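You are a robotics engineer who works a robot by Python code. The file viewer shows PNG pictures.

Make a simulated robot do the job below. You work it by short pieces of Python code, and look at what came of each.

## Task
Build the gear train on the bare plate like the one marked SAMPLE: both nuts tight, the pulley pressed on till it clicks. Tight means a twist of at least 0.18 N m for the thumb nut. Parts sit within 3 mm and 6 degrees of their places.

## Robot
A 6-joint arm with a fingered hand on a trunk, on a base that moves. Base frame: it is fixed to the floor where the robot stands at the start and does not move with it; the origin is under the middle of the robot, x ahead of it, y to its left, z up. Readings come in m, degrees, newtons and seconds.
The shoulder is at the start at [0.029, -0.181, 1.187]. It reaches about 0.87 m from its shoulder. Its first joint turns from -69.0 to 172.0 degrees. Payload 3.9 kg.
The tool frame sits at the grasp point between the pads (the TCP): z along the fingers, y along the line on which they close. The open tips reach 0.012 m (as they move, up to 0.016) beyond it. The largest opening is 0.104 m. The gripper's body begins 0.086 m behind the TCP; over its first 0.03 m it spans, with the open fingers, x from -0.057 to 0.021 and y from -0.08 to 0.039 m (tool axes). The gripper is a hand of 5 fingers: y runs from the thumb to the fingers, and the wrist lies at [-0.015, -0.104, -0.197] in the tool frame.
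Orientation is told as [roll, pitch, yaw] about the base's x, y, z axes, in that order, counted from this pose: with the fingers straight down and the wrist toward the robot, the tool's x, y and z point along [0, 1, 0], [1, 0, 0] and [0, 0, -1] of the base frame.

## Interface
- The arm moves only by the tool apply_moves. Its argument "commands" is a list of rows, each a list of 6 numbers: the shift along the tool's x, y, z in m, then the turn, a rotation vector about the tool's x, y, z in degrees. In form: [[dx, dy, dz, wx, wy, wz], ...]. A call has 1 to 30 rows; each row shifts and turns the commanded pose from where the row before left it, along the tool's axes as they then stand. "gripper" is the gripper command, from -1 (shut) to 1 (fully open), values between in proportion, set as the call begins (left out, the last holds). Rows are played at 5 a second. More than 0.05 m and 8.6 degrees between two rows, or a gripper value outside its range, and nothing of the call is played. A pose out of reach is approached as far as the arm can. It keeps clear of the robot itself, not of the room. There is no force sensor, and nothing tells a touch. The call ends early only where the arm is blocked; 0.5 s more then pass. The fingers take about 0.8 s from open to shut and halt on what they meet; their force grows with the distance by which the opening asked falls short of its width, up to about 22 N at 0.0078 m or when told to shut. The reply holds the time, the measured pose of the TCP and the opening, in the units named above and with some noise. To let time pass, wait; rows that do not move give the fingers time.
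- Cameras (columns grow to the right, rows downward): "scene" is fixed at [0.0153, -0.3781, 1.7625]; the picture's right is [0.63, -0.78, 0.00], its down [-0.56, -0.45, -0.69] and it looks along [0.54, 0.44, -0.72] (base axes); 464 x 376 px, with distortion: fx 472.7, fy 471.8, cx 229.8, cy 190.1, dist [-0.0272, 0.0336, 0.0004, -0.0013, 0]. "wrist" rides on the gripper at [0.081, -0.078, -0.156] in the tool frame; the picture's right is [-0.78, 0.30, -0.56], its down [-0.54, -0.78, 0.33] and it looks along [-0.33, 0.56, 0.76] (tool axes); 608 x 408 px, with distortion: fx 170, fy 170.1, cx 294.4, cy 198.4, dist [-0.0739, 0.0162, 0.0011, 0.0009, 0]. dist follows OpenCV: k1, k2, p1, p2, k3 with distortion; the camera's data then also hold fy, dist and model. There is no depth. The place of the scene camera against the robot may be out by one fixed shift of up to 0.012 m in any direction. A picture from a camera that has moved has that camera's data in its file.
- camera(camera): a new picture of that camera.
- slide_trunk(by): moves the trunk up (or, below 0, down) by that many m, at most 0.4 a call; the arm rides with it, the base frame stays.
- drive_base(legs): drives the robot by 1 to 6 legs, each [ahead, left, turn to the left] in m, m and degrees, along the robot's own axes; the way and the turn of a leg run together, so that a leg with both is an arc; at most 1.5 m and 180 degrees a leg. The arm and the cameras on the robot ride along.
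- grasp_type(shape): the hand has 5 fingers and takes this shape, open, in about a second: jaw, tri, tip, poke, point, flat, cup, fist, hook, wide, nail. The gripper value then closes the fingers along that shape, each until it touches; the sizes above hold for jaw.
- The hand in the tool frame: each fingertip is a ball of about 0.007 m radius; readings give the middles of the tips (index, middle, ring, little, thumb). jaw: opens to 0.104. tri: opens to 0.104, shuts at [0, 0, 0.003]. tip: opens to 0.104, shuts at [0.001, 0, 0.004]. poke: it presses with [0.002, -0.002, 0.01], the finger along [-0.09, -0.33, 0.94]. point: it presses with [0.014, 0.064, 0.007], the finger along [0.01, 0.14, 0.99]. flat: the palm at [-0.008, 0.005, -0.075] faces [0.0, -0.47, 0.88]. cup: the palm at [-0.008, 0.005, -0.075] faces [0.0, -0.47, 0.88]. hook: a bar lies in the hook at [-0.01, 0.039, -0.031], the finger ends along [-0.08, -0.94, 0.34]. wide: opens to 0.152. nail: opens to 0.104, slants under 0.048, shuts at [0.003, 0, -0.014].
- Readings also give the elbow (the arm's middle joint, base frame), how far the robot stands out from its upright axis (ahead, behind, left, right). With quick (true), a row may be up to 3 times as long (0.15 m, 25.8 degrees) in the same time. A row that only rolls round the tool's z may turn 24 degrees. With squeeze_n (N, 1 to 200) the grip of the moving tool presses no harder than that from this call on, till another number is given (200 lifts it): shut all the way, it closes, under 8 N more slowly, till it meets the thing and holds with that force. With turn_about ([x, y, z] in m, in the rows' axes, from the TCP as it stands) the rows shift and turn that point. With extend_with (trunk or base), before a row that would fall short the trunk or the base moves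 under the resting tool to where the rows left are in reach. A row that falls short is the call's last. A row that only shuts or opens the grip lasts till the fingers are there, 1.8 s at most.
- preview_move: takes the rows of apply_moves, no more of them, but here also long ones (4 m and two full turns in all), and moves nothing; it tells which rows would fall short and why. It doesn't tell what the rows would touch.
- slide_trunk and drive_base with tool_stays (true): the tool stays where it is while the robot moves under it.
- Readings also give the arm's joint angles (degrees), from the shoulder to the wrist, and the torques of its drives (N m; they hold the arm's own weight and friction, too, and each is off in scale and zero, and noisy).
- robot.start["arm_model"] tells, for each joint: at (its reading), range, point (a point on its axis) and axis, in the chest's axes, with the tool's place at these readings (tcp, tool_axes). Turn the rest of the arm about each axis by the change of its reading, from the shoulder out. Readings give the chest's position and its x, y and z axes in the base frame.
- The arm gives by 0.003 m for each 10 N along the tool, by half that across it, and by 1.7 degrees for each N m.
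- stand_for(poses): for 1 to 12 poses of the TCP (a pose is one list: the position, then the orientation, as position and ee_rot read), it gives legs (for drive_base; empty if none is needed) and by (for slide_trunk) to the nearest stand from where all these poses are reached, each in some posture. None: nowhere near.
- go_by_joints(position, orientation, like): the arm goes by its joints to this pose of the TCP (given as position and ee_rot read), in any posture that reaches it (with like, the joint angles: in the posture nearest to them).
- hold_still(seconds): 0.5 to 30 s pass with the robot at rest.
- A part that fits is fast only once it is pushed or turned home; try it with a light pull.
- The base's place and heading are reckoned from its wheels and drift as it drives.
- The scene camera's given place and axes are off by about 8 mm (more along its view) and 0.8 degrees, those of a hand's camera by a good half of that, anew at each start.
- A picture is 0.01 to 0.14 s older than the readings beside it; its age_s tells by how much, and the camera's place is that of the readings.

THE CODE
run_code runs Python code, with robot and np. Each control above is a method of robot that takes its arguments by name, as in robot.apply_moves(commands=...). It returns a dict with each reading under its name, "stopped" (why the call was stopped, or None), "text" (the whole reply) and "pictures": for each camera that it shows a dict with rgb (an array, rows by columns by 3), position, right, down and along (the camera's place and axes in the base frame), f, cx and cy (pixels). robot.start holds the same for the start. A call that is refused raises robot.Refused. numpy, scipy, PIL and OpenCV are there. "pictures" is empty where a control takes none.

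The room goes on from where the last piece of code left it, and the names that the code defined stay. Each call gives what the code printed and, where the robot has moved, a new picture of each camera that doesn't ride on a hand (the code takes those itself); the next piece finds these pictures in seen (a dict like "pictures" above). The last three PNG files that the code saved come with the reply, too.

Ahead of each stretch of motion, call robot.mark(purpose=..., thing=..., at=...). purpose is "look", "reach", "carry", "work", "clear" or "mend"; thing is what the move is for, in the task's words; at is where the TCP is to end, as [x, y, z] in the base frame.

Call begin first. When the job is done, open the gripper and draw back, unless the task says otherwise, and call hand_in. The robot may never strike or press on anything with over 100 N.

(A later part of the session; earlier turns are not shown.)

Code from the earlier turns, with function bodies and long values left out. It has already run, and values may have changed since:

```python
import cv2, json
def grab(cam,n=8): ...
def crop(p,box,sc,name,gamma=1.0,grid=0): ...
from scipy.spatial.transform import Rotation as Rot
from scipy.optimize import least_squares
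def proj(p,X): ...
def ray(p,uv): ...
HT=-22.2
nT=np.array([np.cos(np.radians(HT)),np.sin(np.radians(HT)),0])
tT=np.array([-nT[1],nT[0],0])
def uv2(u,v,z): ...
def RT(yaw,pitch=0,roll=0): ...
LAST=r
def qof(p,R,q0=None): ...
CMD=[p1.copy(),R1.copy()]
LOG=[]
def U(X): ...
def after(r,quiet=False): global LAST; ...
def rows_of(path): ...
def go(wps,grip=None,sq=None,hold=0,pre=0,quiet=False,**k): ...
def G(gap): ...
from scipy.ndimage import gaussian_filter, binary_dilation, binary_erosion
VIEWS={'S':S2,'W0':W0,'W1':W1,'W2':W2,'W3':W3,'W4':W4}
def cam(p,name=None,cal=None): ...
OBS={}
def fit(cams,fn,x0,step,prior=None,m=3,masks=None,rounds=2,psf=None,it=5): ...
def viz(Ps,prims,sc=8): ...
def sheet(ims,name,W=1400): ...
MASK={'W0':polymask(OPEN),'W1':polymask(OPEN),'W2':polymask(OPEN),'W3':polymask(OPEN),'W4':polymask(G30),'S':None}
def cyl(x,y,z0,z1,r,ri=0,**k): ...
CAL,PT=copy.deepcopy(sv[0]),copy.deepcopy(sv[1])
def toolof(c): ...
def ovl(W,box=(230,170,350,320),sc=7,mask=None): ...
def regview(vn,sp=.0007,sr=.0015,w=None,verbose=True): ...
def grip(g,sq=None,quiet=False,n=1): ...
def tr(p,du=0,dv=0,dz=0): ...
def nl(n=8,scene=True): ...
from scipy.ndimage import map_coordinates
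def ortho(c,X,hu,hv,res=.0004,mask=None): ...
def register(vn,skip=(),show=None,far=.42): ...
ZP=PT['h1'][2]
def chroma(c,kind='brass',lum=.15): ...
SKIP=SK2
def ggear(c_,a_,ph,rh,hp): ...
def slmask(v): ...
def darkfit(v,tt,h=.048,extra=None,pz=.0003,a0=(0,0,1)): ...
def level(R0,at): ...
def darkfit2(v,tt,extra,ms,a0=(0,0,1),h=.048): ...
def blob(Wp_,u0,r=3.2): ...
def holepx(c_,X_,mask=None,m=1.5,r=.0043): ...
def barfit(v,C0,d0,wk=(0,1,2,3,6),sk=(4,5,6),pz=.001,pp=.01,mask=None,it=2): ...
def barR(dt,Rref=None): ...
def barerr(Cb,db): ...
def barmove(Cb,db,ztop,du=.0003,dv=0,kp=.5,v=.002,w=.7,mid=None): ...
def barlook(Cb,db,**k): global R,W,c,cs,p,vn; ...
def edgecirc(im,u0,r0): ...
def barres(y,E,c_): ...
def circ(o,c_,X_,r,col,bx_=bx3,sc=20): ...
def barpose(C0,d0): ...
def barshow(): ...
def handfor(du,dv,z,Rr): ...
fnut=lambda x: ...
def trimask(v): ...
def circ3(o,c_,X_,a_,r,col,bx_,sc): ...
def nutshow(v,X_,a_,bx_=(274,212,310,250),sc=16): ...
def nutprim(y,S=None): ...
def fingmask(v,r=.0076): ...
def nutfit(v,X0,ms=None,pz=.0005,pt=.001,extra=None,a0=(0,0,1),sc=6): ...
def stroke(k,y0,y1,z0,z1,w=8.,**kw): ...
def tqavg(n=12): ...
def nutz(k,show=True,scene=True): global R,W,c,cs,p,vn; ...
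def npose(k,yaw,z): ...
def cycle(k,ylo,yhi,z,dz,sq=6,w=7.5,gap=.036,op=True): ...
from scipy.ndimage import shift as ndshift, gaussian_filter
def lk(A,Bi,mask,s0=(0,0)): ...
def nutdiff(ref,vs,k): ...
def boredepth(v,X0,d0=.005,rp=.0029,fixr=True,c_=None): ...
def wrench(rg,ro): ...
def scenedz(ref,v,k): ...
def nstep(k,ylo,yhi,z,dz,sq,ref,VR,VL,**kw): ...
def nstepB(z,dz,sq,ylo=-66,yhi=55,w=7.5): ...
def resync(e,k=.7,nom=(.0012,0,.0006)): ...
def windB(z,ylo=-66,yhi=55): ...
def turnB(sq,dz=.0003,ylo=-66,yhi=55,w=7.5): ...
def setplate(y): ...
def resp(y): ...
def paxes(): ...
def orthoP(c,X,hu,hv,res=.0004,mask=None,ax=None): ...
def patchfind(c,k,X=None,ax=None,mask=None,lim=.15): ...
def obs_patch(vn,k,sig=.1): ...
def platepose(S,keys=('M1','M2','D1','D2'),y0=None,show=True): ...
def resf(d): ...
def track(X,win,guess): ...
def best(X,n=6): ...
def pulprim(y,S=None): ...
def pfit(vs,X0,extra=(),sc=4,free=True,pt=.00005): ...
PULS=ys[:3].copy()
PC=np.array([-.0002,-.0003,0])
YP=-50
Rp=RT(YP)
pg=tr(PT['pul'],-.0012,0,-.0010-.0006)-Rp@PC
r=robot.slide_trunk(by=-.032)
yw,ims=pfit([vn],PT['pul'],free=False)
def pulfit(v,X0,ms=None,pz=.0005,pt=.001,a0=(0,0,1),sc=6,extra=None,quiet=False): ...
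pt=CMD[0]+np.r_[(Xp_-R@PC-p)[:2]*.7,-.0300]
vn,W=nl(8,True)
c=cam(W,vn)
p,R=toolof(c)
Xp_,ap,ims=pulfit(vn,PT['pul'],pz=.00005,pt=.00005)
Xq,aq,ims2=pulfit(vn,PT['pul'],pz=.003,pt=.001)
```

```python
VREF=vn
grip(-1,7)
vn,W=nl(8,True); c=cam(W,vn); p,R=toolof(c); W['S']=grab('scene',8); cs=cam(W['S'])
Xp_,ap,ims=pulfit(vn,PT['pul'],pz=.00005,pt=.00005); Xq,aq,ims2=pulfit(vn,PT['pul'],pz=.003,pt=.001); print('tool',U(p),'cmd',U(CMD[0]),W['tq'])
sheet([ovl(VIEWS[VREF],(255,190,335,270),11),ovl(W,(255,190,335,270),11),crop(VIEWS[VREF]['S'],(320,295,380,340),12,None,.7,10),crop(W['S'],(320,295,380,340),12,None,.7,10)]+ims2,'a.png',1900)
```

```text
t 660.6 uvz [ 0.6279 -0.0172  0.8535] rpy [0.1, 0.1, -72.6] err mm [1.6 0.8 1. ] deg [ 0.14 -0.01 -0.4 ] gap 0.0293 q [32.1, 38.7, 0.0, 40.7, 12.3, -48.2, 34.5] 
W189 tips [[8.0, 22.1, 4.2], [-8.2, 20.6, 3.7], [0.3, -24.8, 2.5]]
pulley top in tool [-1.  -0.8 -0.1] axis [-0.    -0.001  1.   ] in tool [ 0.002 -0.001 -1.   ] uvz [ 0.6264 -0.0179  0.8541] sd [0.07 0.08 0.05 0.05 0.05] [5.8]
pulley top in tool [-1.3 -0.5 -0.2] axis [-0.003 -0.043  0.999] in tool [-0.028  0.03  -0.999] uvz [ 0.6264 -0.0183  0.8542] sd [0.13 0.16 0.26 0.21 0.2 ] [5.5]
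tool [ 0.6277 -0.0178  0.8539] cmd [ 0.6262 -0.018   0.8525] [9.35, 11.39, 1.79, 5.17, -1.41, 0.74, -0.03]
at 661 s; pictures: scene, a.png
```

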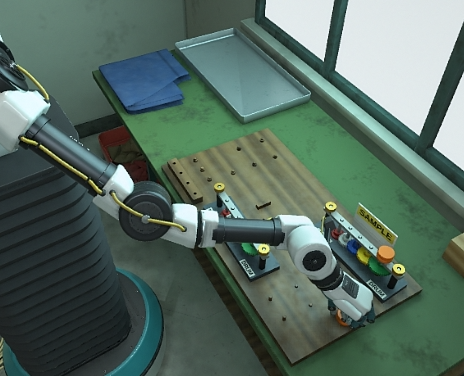

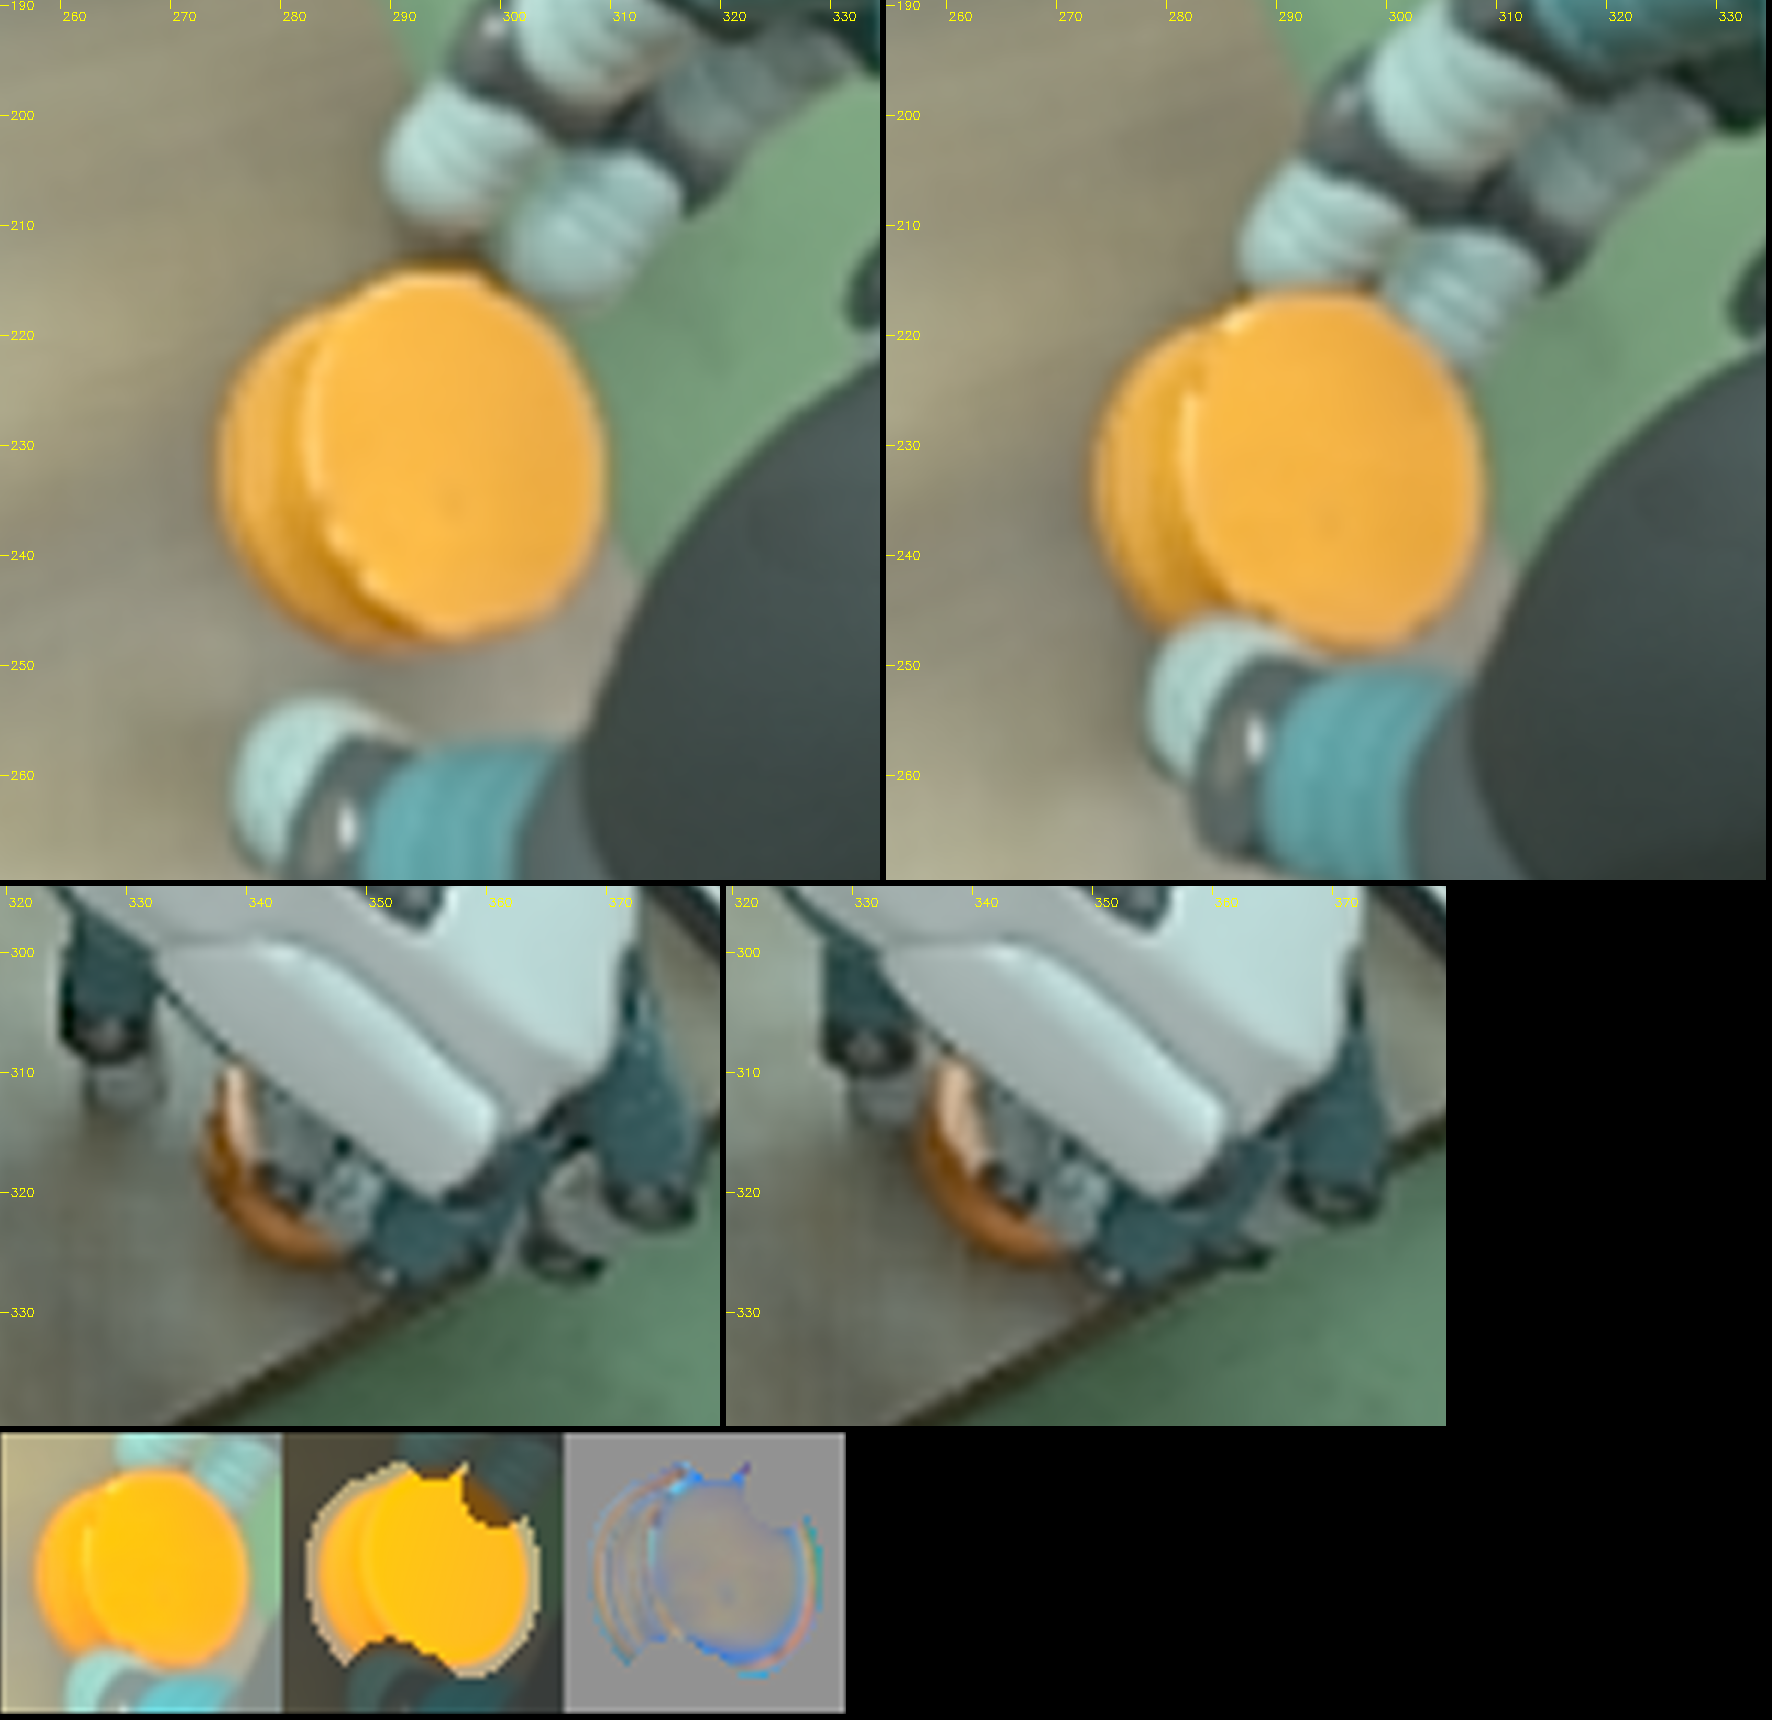

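```python
VG=vn; OFFP=np.array([-.0008,-.0008,-.0004])
pd_=tr(PT['drumtop'],-.0012,0,.016+.028)-Rp@OFFP
print(qof(pd_,Rp),qof(uv2(.585,.09,.955),Rp))
robot.mark(purpose='carry',thing='pulley',at=(tr(PT['drum'],dz=.082)).tolist())
go([(tr(CMD[0],dz=.018),CMD[1],.010),(tr(CMD[0],-.006,.014,.06),Rp,.022),(uv2(.585,.09,.958),Rp,.03),(tr(pd_,.008,-.022,.001),Rp,.03),(pd_,Rp,.018)],hold=1)
RO=LAST
vn,W=nl(8,True); c=register(vn,skip=SKIP); p,R=toolof(c); W['S']=grab('scene',10); cs=cam(W['S'])
Xq,aq,ims2=pulfit(vn,p+R@OFFP,pz=.003,pt=.001); print('tool',U(p),'cmd',U(CMD[0]),W['tq'])
sheet([ovl(VIEWS[VG],(255,190,335,270),11),ovl(W,(255,190,335,270),11),crop(W,(0,150,350,408),3,None,.8),crop(W['S'],(225,200,305,290),9,None,.7,10)]+ims2,'a.png',1900)
```

```text
(array([ -1.,  37.,   0., 118.,   5., -96.,  63.]), 19.0, 0.0) (array([  6.,  49.,   0.,  94.,  19., -77.,  58.]), 38.0, 0.0)
t 664.6 uvz [0.5371 0.218  0.9707] rpy [0.2, 0.1, -72.6] err mm [0.9 1.8 0.5] deg [ 0.2  -0.09 -0.4 ] gap 0.0289 q [0.4, 35.6, 0.0, 118.4, 3.9, -97.7, 61.9] 
W190 tips [[8.7, 20.5, 4.4], [-8.2, 20.6, 3.7], [-0.4, -23.7, 2.6]]
W190 n 2 rms 0.04 [] true tool [0.5375 0.2163 0.9716] vs cam [ 0.6  0.4 -0.2] vs reading [ 0.4 -1.7  0.9] vs cmd [1.3 0.  1.3]
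pulley top in tool [ 0.3 -1.1 -1.3] axis [ 0.024 -0.016  1.   ] in tool [ 0.009  0.026 -1.   ] uvz [0.5371 0.2173 0.9728] sd [0.19 0.21 0.37 0.31 0.36] [7.5]
tool [0.5375 0.2163 0.9716] cmd [0.5362 0.2163 0.9702] [6.03, 8.32, 1.83, 4.77, -1.84, 0.42, -0.01]
at 665 s; pictures: scene, a.png
```

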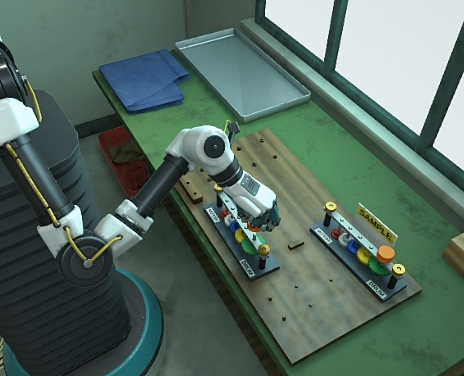

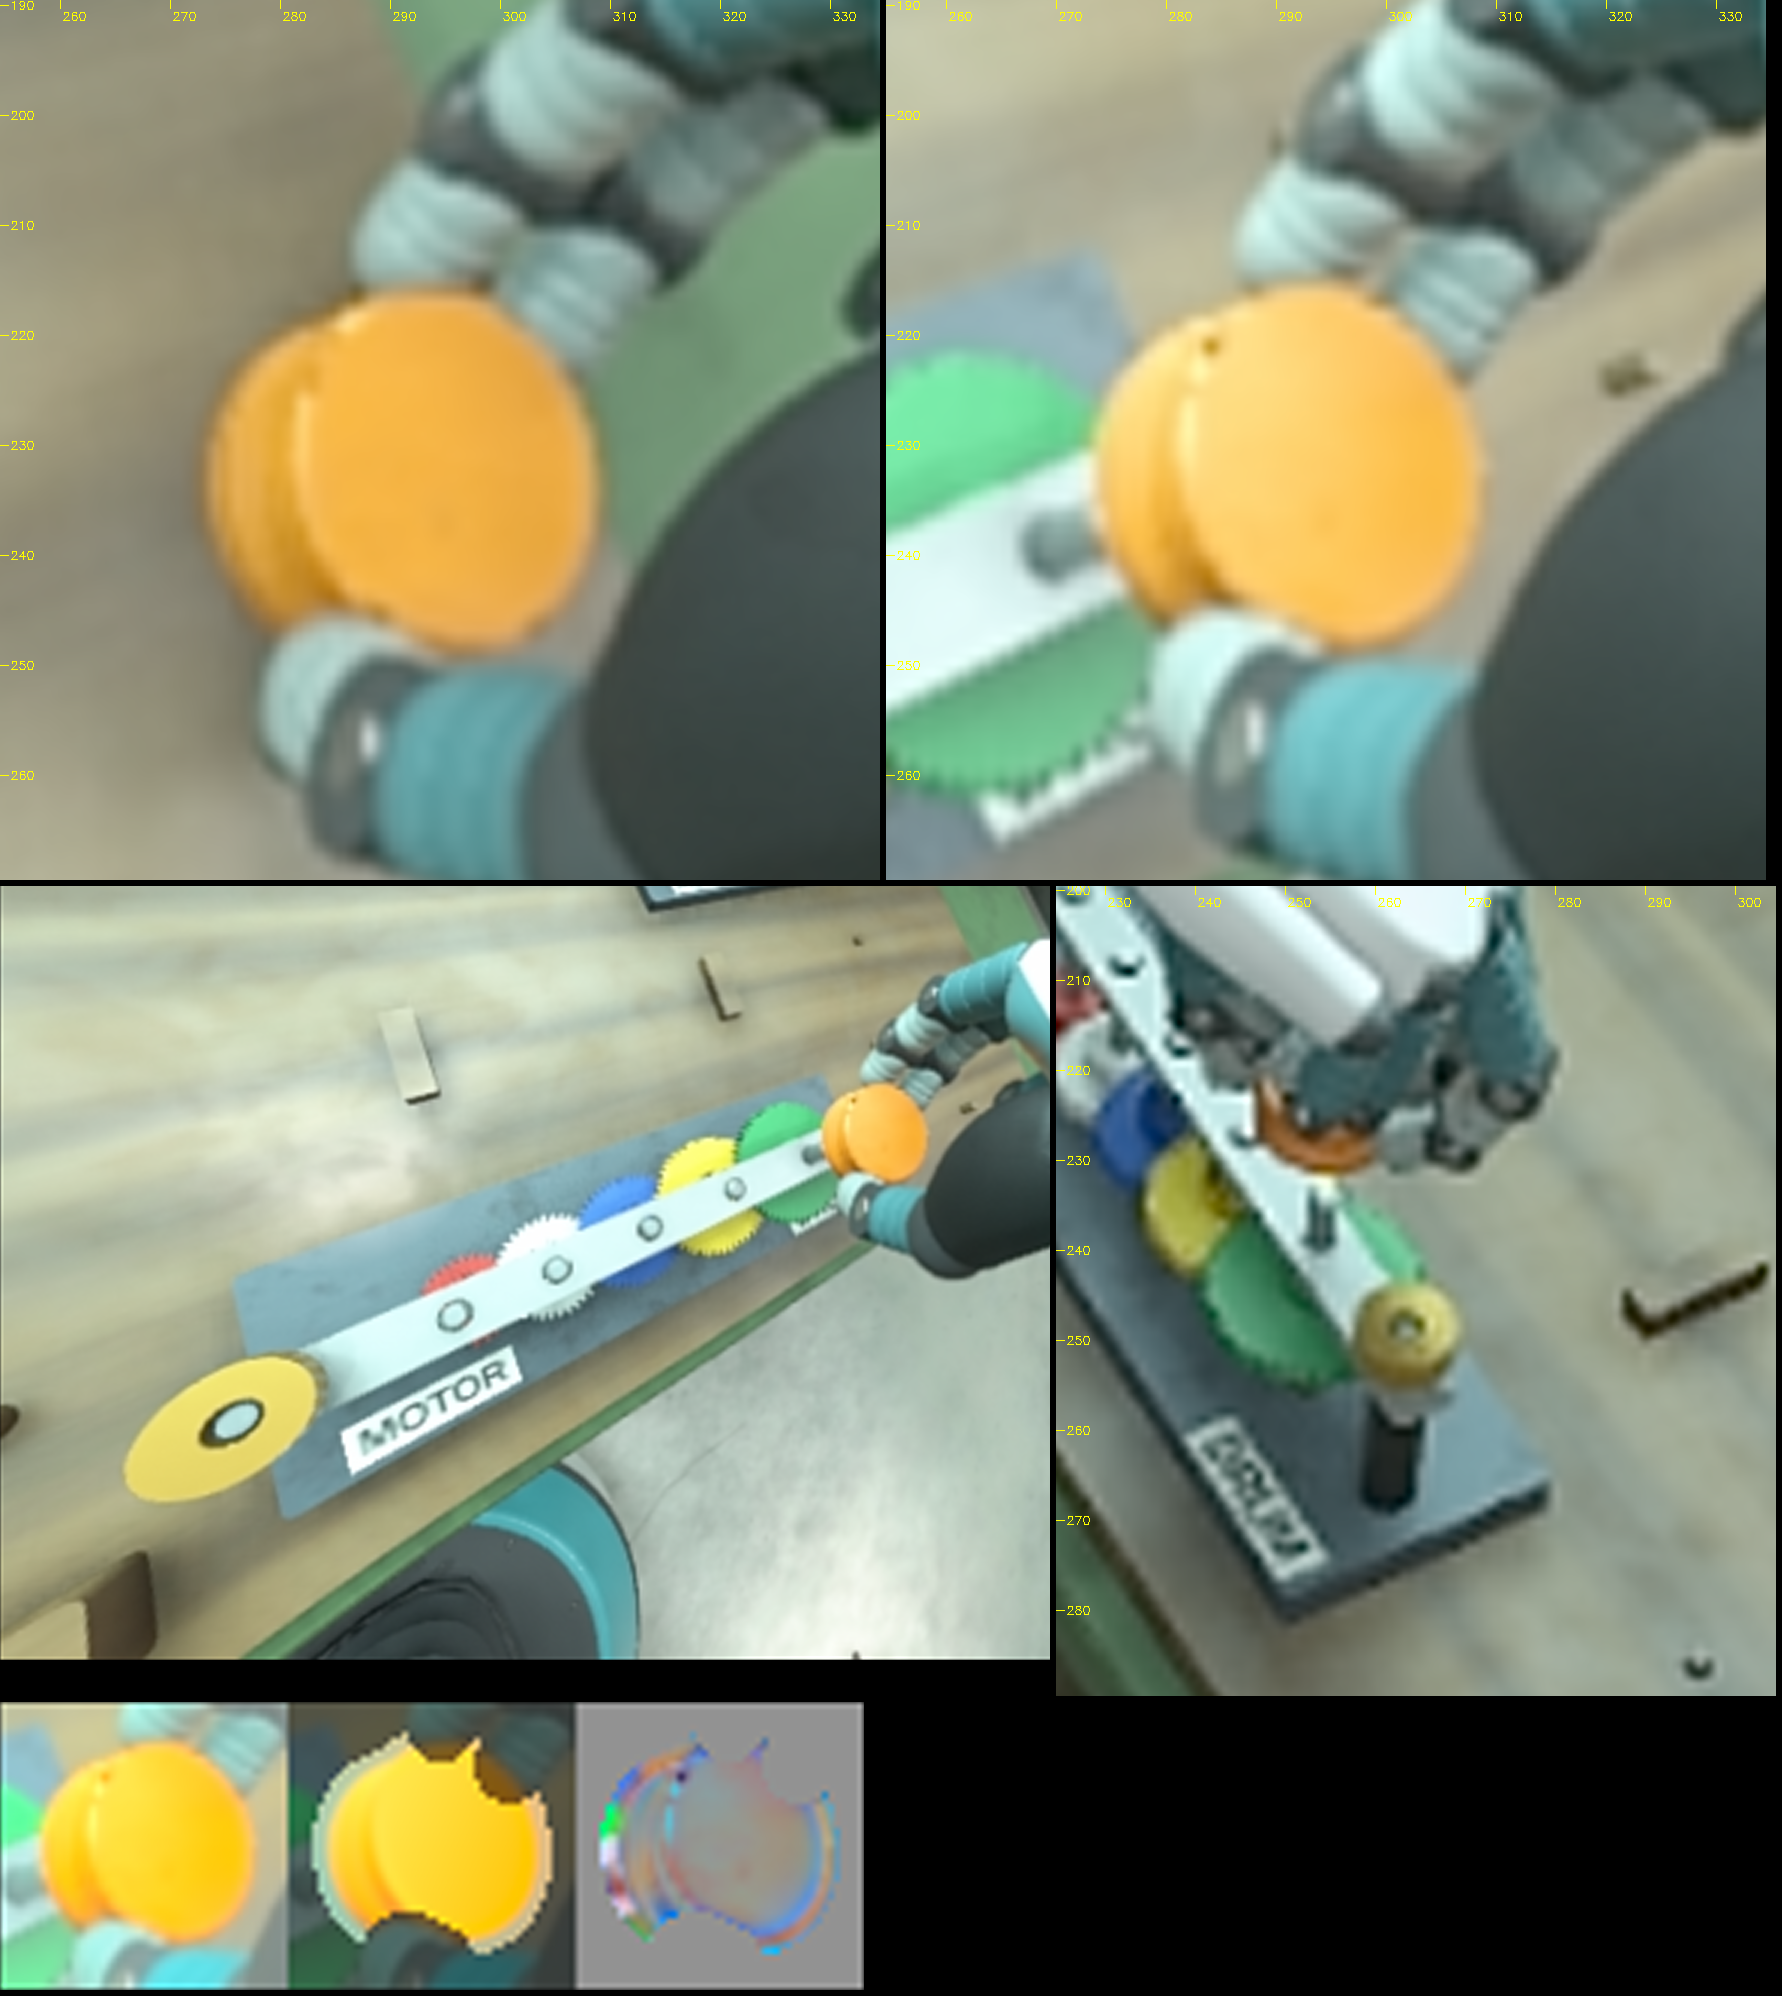

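```python
c6=cam(VIEWS['W186'],'W186')
# drum shaft in W186
fnS=lambda x:[cyl(x[0],x[1],ZP+.057,x[2],x[3])]
x,s_,Ps,rms=fit([c6],fnS,[*PT['drumtop'],.003],.0002,m=2.5,masks=[MASK.get('W186')],prior=[.003,.003,.0002,.001],rounds=3); print('drum W186',U(x[:3]),x[3],s_*1e3,rms,'PT',U(PT['drumtop'])); ims=viz(Ps,fnS(x),8); XD6=x[:3].copy()
FE={k:tr(PT[k],dz=.057) for k in('h1','h2','h3','h4')}; FE['drum']=tr(PT['drum'],dv=.002,dz=.057)
def oget(c_,X,h=.006):
    im,b=ortho(c_,X,h,h,res=.0002); g=gaussian_filter(im.mean(2),1.5); return g-gaussian_filter(g,14),im,b
def omatch(c0,c1,X,h=.006,wm=None):
    T,i0,b0=oget(c0,X,h); Y=X.copy(); n=T.shape[0]; yy,xx=np.mgrid[:n,:n]-(n-1)/2; ok=(xx**2+yy**2<(n/2-2)**2)&~b0
    if wm is not None: ok&=wm(xx,yy)
    for it in range(30):
        I,i1,b1=oget(c1,Y,h); du,dv=np.gradient(I); A=np.c_[du[ok],dv[ok],T[ok],np.ones(ok.sum())]; co=np.linalg.lstsq(A,I[ok],rcond=None)[0]; Y=Y+(co[0]*nT+co[1]*tT)*.0002
        if np.hypot(*co[:2])<.01: break
    return Y,(I[ok]-A@co).std()/I[ok].std(),np.concatenate([i0,i1],1)
for k,X in FE.items():
    Y,q,im=omatch(c6,c,X,wm=(lambda xx,yy:xx<8) if k=='drum' else None); print(k,(U(Y-X)*1e3).round(2),round(q,2)); ims.append(crop(im,(0,0,im.shape[1],im.shape[0]),3,None,.8))
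sheet(ims,'a.png',1900)
```

```text
drum W186 [0.5367 0.2163 0.9266] 0.004460217814837816 [0.1835 0.2211 0.1971 0.1823] [11.2856] PT [0.5363 0.2164 0.9266]
h1 [-0.04  0.16  0.  ] 0.45
h2 [ 0.11 -0.02  0.  ] 0.59
h3 [ 0.08 -0.02  0.  ] 0.47
h4 [ 0.11 -0.24  0.  ] 0.49
drum [ 0.12 -0.4   0.  ] 0.28
at 665 s; pictures: a.png
```

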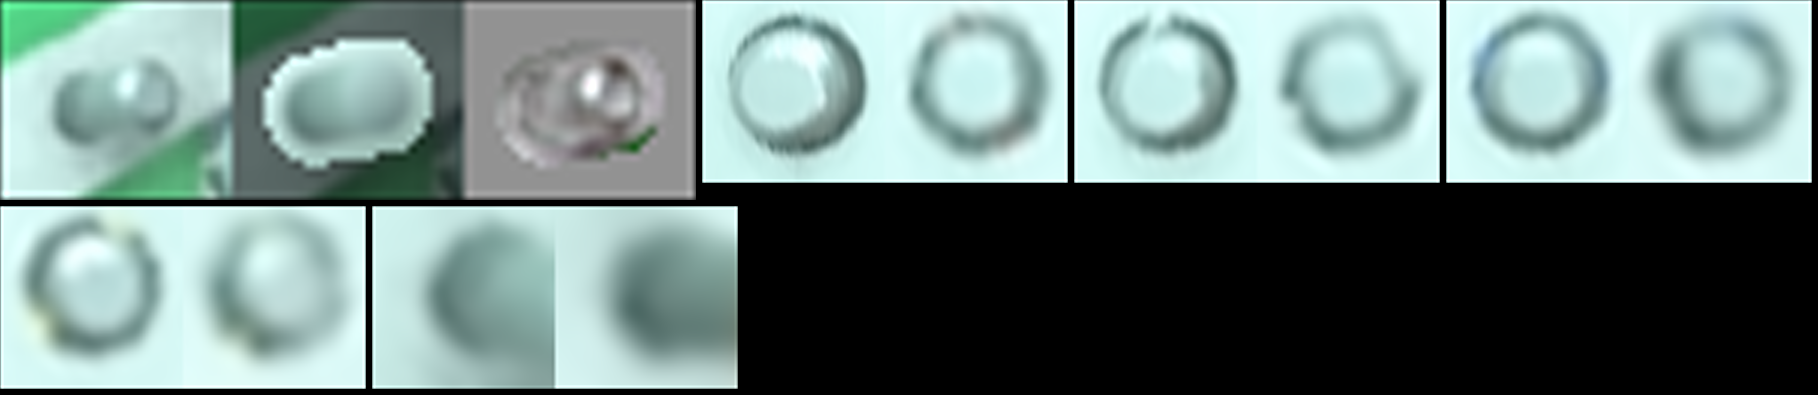

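```python
SH=np.array([.0182,.016,.0045,.0012,0.])   # R,H,flange,rounding,edge bias(px)
def psdf(P,X,a,S):
    d=P-X; h=d@a; r=np.linalg.norm(d-h[...,None]*a,axis=-1); out=[]
    for hc in(-S[2]/2,-S[1]+S[2]/2):
        q0=r-S[0]+S[3]; q1=np.abs(h-hc)-S[2]/2+S[3]; out.append(np.hypot(np.maximum(q0,0),np.maximum(q1,0))+np.minimum(np.maximum(q0,q1),0)-S[3])
    q0=r-.0135; q1=np.abs(h+S[1]/2)-S[1]/2+.001; out.append(np.hypot(np.maximum(q0,0),np.maximum(q1,0))+np.minimum(np.maximum(q0,q1),0))
    return np.min(out,0)
def psil(c_,uv,X,a,S):
    D=ray(c_,uv); t0=(X-a*.008-c_['position'])@D.T; t=t0[:,None]+np.linspace(-.021,.021,170)[None]; P=c_['position']+D[:,None]*t[...,None]
    return psdf(P,X,a,S).min(1)/t0*c_['f']-S[4]
def pedges(c_,X,a,mask=None,n=72,dd=2.4):
    I=c_['rgb']; O=I[...,0]-I[...,2]*.6-I[...,1]*.4; u0=proj(c_,X-a*.008)[0]; pts=[]; Rpx=.03/np.linalg.norm(X-c_['position'])*c_['f']*2
    for th in np.linspace(0,2*np.pi,n,endpoint=False):
        d=np.array([np.cos(th),np.sin(th)]); lo,hi=0,Rpx
        for _ in range(11):
            m=(lo+hi)/2
            if psil(c_,(u0+d*m)[None],X,a,SH)[0]<0: lo=m
            else: hi=m
        e=u0+d*lo; g=psil(c_,e+np.array([[.5,0],[-.5,0],[0,.5],[0,-.5]]),X,a,SH); nn=np.array([g[0]-g[1],g[2]-g[3]]); nn/=np.linalg.norm(nn); ok=True
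        for _ in range(3):
            s=np.linspace(-dd,dd,33); q=e+s[:,None]*nn; pr=map_coordinates(O,[q[:,1],q[:,0]],order=3)
            if mask is not None and map_coordinates(mask.astype(float),[q[:,1],q[:,0]],order=1).max()>.3: ok=False;break
            fi,bg=pr[:4].mean(),pr[-4:].mean()
            if fi-bg<25: ok=False;break
            e=e+nn*(((pr-bg)/(fi-bg)).mean()*2*dd*33/32-dd*33/32)
        if ok: pts.append(e)
    return np.array(pts)
def ptilt(y): a=np.r_[y[3],y[4],1.]; return a/np.linalg.norm(a)
def pdraw(c_,E,X,a,sc=10,h=24):
    u=proj(c_,X-a*.008)[0]; bx=(int(u[0])-h,int(u[1])-h,int(u[0])+h,int(u[1])+h); o=crop(c_,bx,sc,None,.8)
    for z in(-.0012,-.0148): circ3(o,c_,X+a*z,a,SH[0],(0,0,255),bx,sc)
    for e in E: cv2.circle(o,tuple(((e-np.array(bx[:2])+.5)*sc).astype(int)),1,(0,0,0),-1)
    return o
Z3=np.array([0,0,1.]); cal=[]
for v,X in [('W187',PT['pul']),('W188',PT['pul']),('W161',PT['pul']),('W49',PT['pul']),('W40',PT['pul']),('W49',PULS),('W48',PULS),('W72',PULS),('W42',PULS)]:
    c_=cam(VIEWS[v],v); E=pedges(c_,X,Z3,n=48); cal.append((c_,X,E))
def resc(y):
    S=np.array([y[0],y[1],y[2],y[3],y[4]]); return np.concatenate([psil(c_,E,X+y[5+3*i:8+3*i],Z3,S) for i,(c_,X,E) in enumerate(cal)]+[y[5:]/.0006*.3,[(y[1]-.016)/.0003*.3,(y[2]-.0045)/.001*.3,(y[3]-.0012)/.001*.3]])
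o=least_squares(resc,np.r_[SH,np.zeros(3*len(cal))],x_scale=np.r_[1e-3,1e-3,1e-3,1e-3,1,np.ones(3*len(cal))*1e-3],loss='soft_l1',f_scale=.2,max_nfev=25); print(o.x[:5],(U(o.x[5:].reshape(-1,3))*1e3).round(1),np.median(np.abs(o.fun)))
SH=o.x[:5].copy()
sheet([pdraw(c_,E,X+o.x[5+3*i:8+3*i],Z3,9) for i,(c_,X,E) in enumerate(cal)],'a.png',1900)
```

```text
[ 0.0177  0.0174  0.005  -0.0008  0.0836] [[-0.7 -0.4  0.1]
 [ 0.1 -0.9  1.5]
 [ 0.1 -0.5 -0.1]
 [ 0.5 -0.2  0.8]
 [ 0.4 -0.7  0.5]
 [-0.  -0.2  0.5]
 [-0.1 -0.   0.9]
 [-0.2  0.1  1. ]
 [-0.   0.3 -0. ]] 0.09668558170136436
at 665 s; pictures: a.png
```

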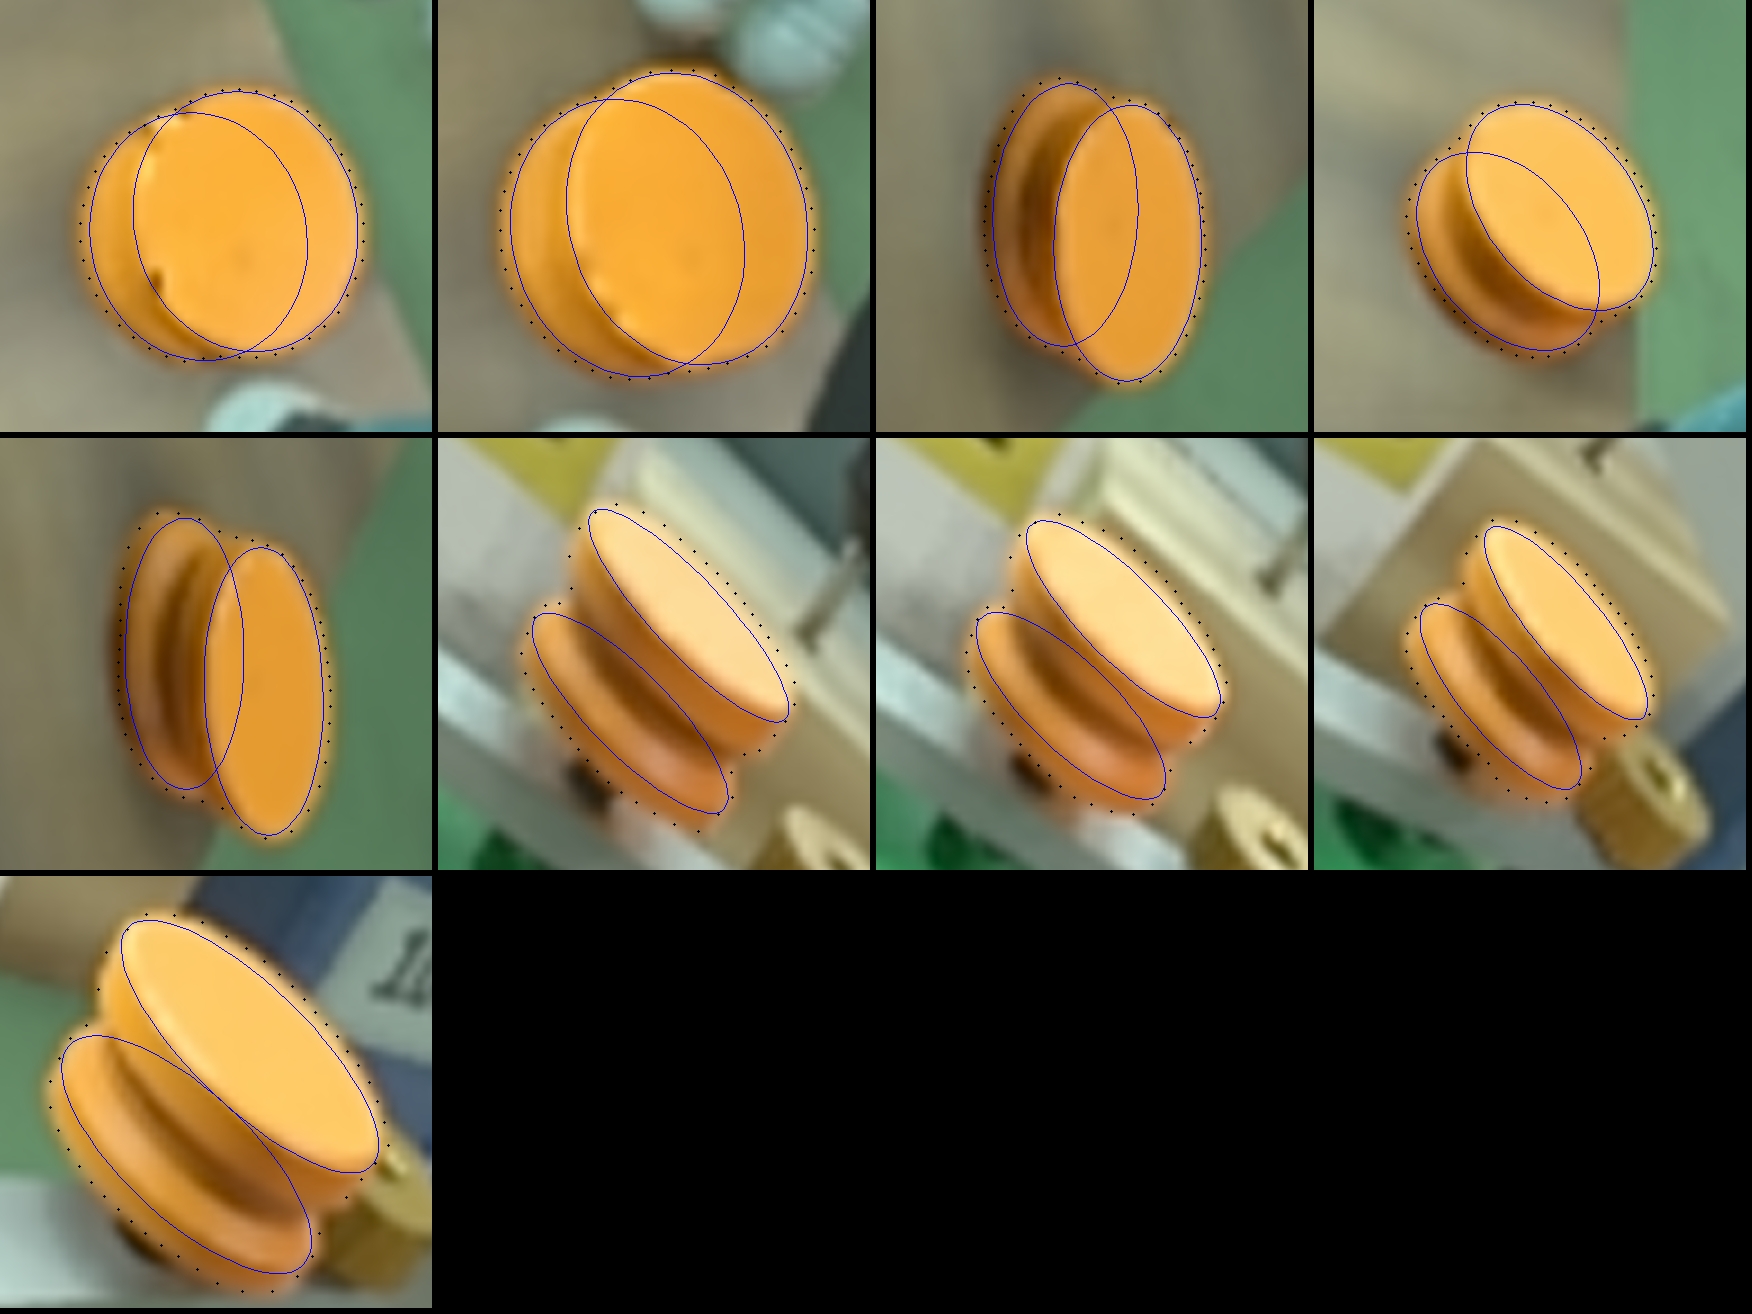

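```python
SH[3]=0.
def pulpose(v,X0,scene=True,sz=.002,st=.03,a0=None,show=True,smask=None,quiet=False):
    W_=VIEWS[v]; c_=cam(W_,v); p_,R_=toolof(c_); a0=Z3 if a0 is None else a0; y=np.r_[X0,a0[:2]]; y0=y.copy()
    I=c_['rgb']; teal=binary_dilation((I[...,2]-I[...,0]>6)&(I[...,1]-I[...,0]>10)&(trimask(v)|fingmask(v,.009)),iterations=0 or 1)&False
    cams=[(c_,trimask(v))]+([(cam(W_['S']),smask)] if scene else [])
    for rd in range(2):
        Es=[pedges(x,y[:3],ptilt(y),m,n=(72 if x['f']<300 else 48),dd=(2.4 if x['f']<300 else 2.)) for x,m in cams]
        f=lambda y:np.concatenate([psil(x,E,y[:3],ptilt(y),SH)/.15 for (x,m),E in zip(cams,Es) if len(E)]+[[(y[2]-y0[2])/sz],(y[3:]-y0[3:])/st])
        o=least_squares(f,y,x_scale=[1e-3]*3+[.02]*2,loss='soft_l1',f_scale=1.); y=o.x
    a=ptilt(y); B=y[:3]-a*SH[1]
    if not quiet: print(v,'top in tool',(R_.T@(y[:3]-p_)*1e3).round(1),'bottom in tool',(R_.T@(B-p_)*1e3).round(1),'axis uv',U(a).round(3),'in tool',(R_.T@a).round(3),'bottom uvz',U(B),'top',round((y[2]-ZP)*1e3,1),'n',[len(E) for E in Es],'med',np.median(np.abs(o.fun)).round(2))
    return y[:3],a,[pdraw(x,E,y[:3],a,9) for (x,m),E in zip(cams,Es)]
ims=[]
for v in('W188','W189'):
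    p_,R_=toolof(cam(VIEWS[v],v))
    X_,a_,im=pulpose(v,p_+R_@[-.0008,-.0005,-.0015],scene=False); ims+=im
    X_,a_,im=pulpose(v,p_+R_@[-.0008,-.0005,-.0015],scene=False,st=.001,sz=.0001)
X_,a_,im=pulpose('W190',p+R@[-.0003,-.0005,-.0015],scene=False); ims+=im
X_,a_,im=pulpose('W190',p+R@[-.0003,-.0005,-.0015],scene=False,st=.001,sz=.0001)
ims.append(pdraw(cs,[],X_,a_,14,16))
o_=ims[-1]; u=proj(cs,X_-a_*.008)[0]; bx=(int(u[0])-16,int(u[1])-16,int(u[0])+16,int(u[1])+16)
for z in(0,-.0174): circ3(o_,cs,tr(PT['drumtop'],dz=z),Z3,.004,(255,0,0),bx,14)
sheet(ims,'a.png',1900)
```

```text
W188 top in tool [-0.8  0.5 -2.2] bottom in tool [-0.9  0.5 15.1] axis uv [0.002 0.    1.   ] in tool [ 0.004 -0.001 -1.   ] bottom uvz [ 0.627  -0.0187  0.8384] top 3.6 n [72] med 0.44
W188 top in tool [-1.1  0.7 -1.7] bottom in tool [-1.1  0.7 15.6] axis uv [0. 0. 1.] in tool [ 0.002 -0.002 -1.   ] bottom uvz [ 0.6269 -0.019   0.838 ] top 3.1 n [72] med 0.52
W189 top in tool [-0.8 -1.4 -1.7] bottom in tool [-0.6 -1.4 15.7] axis uv [-0.009 -0.009  1.   ] in tool [-0.011 -0.001 -1.   ] bottom uvz [ 0.6263 -0.0172  0.8383] top 3.4 n [59] med 0.43
W189 top in tool [-0.8 -1.3 -1.5] bottom in tool [-0.8 -1.3 15.9] axis uv [-0.  0.  1.] in tool [ 0.002 -0.001 -1.   ] bottom uvz [ 0.6262 -0.0173  0.8381] top 3.2 n [59] med 0.43
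W190 top in tool [-0.  -1.5 -2.3] bottom in tool [ 0.3 -1.1 15.1] axis uv [-0.026  0.004  1.   ] in tool [-0.017 -0.021 -1.   ] bottom uvz [0.537  0.2173 0.9565] top 121.7 n [60] med 0.76
W190 top in tool [-0.2 -0.9 -1.6] bottom in tool [-0.2 -0.9 15.8] axis uv [-0. -0.  1.] in tool [ 0.001 -0.001 -1.   ] bottom uvz [0.5368 0.2168 0.9558] top 120.9 n [60] med 0.68
at 665 s; pictures: a.png
```

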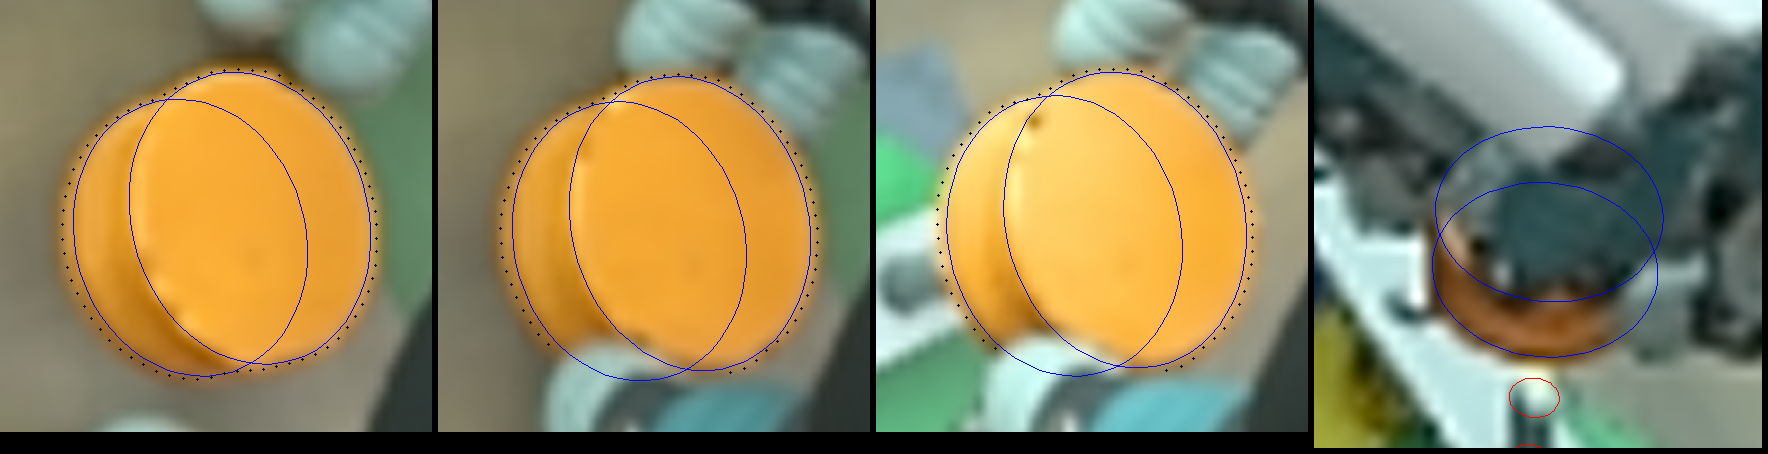

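```python
VT='W190'; cT=cam(VIEWS[VT],VT); XD=uv2(.5368,.2161,.9266); OB=np.array([0,-.001,.0155])
def regbar(v,keys=('h1','h2','h3','h4')):
    c_=register(v,skip=SKIP)
    for rep in range(2):
        for k in keys:
            X=FE[k]; u=proj(c_,X)[0]
            if not(20<u[0]<590 and 15<u[1]<395): continue
            Y,q,_=omatch(cT,c_,X); PT['f'+k]=X
            if q<.7: OBS[(v,'f'+k)]=(proj(c_,Y)[0],.12*max(1,.16/np.linalg.norm(X-c_['position']))) 
        c_=regview(v,verbose=bool(rep))
    return c_
Rn=Rot.from_rotvec(tT*.013).as_matrix()@CMD[1]; print(U(Rn@CMD[1].T@np.array(uv2(-.017,0,1))))
Bnow=p+R@OB; err=p-CMD[0]
pt=tr(XD,dz=.0028)-Rn@OB-err*.8-tr([0,0,0],.0002,0,.0001)
print(U(Bnow),U(pt-CMD[0])*1e3)
go([(np.r_[pt[:2],pt[2]+.012],Rn,.010),(pt,Rn,.006)],hold=1)
RO=LAST
vn,W=nl(8,True); c=regbar(vn); p,R=toolof(c); W['S']=grab('scene',10); cs=cam(W['S'])
X_,a_,ims=pulpose(vn,p+R@[0,-.001,-.0018],scene=False); X2,a2,_=pulpose(vn,p+R@[0,-.001,-.0018],scene=False,st=.001,sz=.0001)
print('bottom-shaft',(U(p+R@OB-XD)*1e3).round(1),(U(X_-a_*SH[1]-XD)*1e3).round(1),(U(X2-a2*SH[1]-XD)*1e3).round(1),W['tq'])
o_=pdraw(cs,[],X_,a_,14,20); u=proj(cs,X_-a_*.008)[0]; bx=(int(u[0])-20,int(u[1])-20,int(u[0])+20,int(u[1])+20); circ3(o_,cs,tr(XD,dz=-.0174),Z3,.004,(255,0,0),bx,14)
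sheet([ovl(W)]+ims+[o_],'a.png',1900)
```

```text
[-0.004  -0.      1.0001]
[0.5369 0.2171 0.9561] [  0.1843  -0.932  -26.5158]
t 666.1 uvz [0.5388 0.2159 0.9436] rpy [-0.5, 0.7, -72.5] err mm [ 2.4  0.5 -0.1] deg [ 0.22  0.09 -0.3 ] gap 0.0288 q [-0.1, 32.7, 0.0, 114.6, 1.2, -94.3, 60.3] 
W191 tips [[8.7, 20.5, 4.4], [-8.2, 20.6, 3.7], [-0.4, -23.7, 2.6]]
W191 n 2 rms 0.08 [] true tool [0.5386 0.2153 0.944 ] vs cam [-0.3 -0.7  0.4] vs reading [-0.1 -0.5  0.4] vs cmd [2.2 0.  0.3]
W191 n 6 rms 0.04 [] true tool [0.5386 0.2153 0.9445] vs cam [-0.3 -0.7  1. ] vs reading [-0.1 -0.6  0.9] vs cmd [ 2.2 -0.1  0.8]
W191 top in tool [-0.1 -1.3 -2.4] bottom in tool [ 0.4 -1.5 14.9] axis uv [-0.001 -0.033  0.999] in tool [-0.032  0.013 -0.999] bottom uvz [0.5377 0.2167 0.9296] top 94.8 n [59] med 0.59
W191 top in tool [-0.2 -1.2 -1.8] bottom in tool [-0.  -1.  15.5] axis uv [-0. -0.  1.] in tool [-0.011 -0.012 -1.   ] bottom uvz [0.5377 0.2161 0.929 ] top 94.2 n [60] med 0.8
bottom-shaft [ 0.9 -0.   2.5] [0.9 0.6 3. ] [ 0.9 -0.   2.4] [5.56, 7.83, 1.71, 5.61, -1.8, 0.45, 0.03]
at 666 s; pictures: scene, a.png
```

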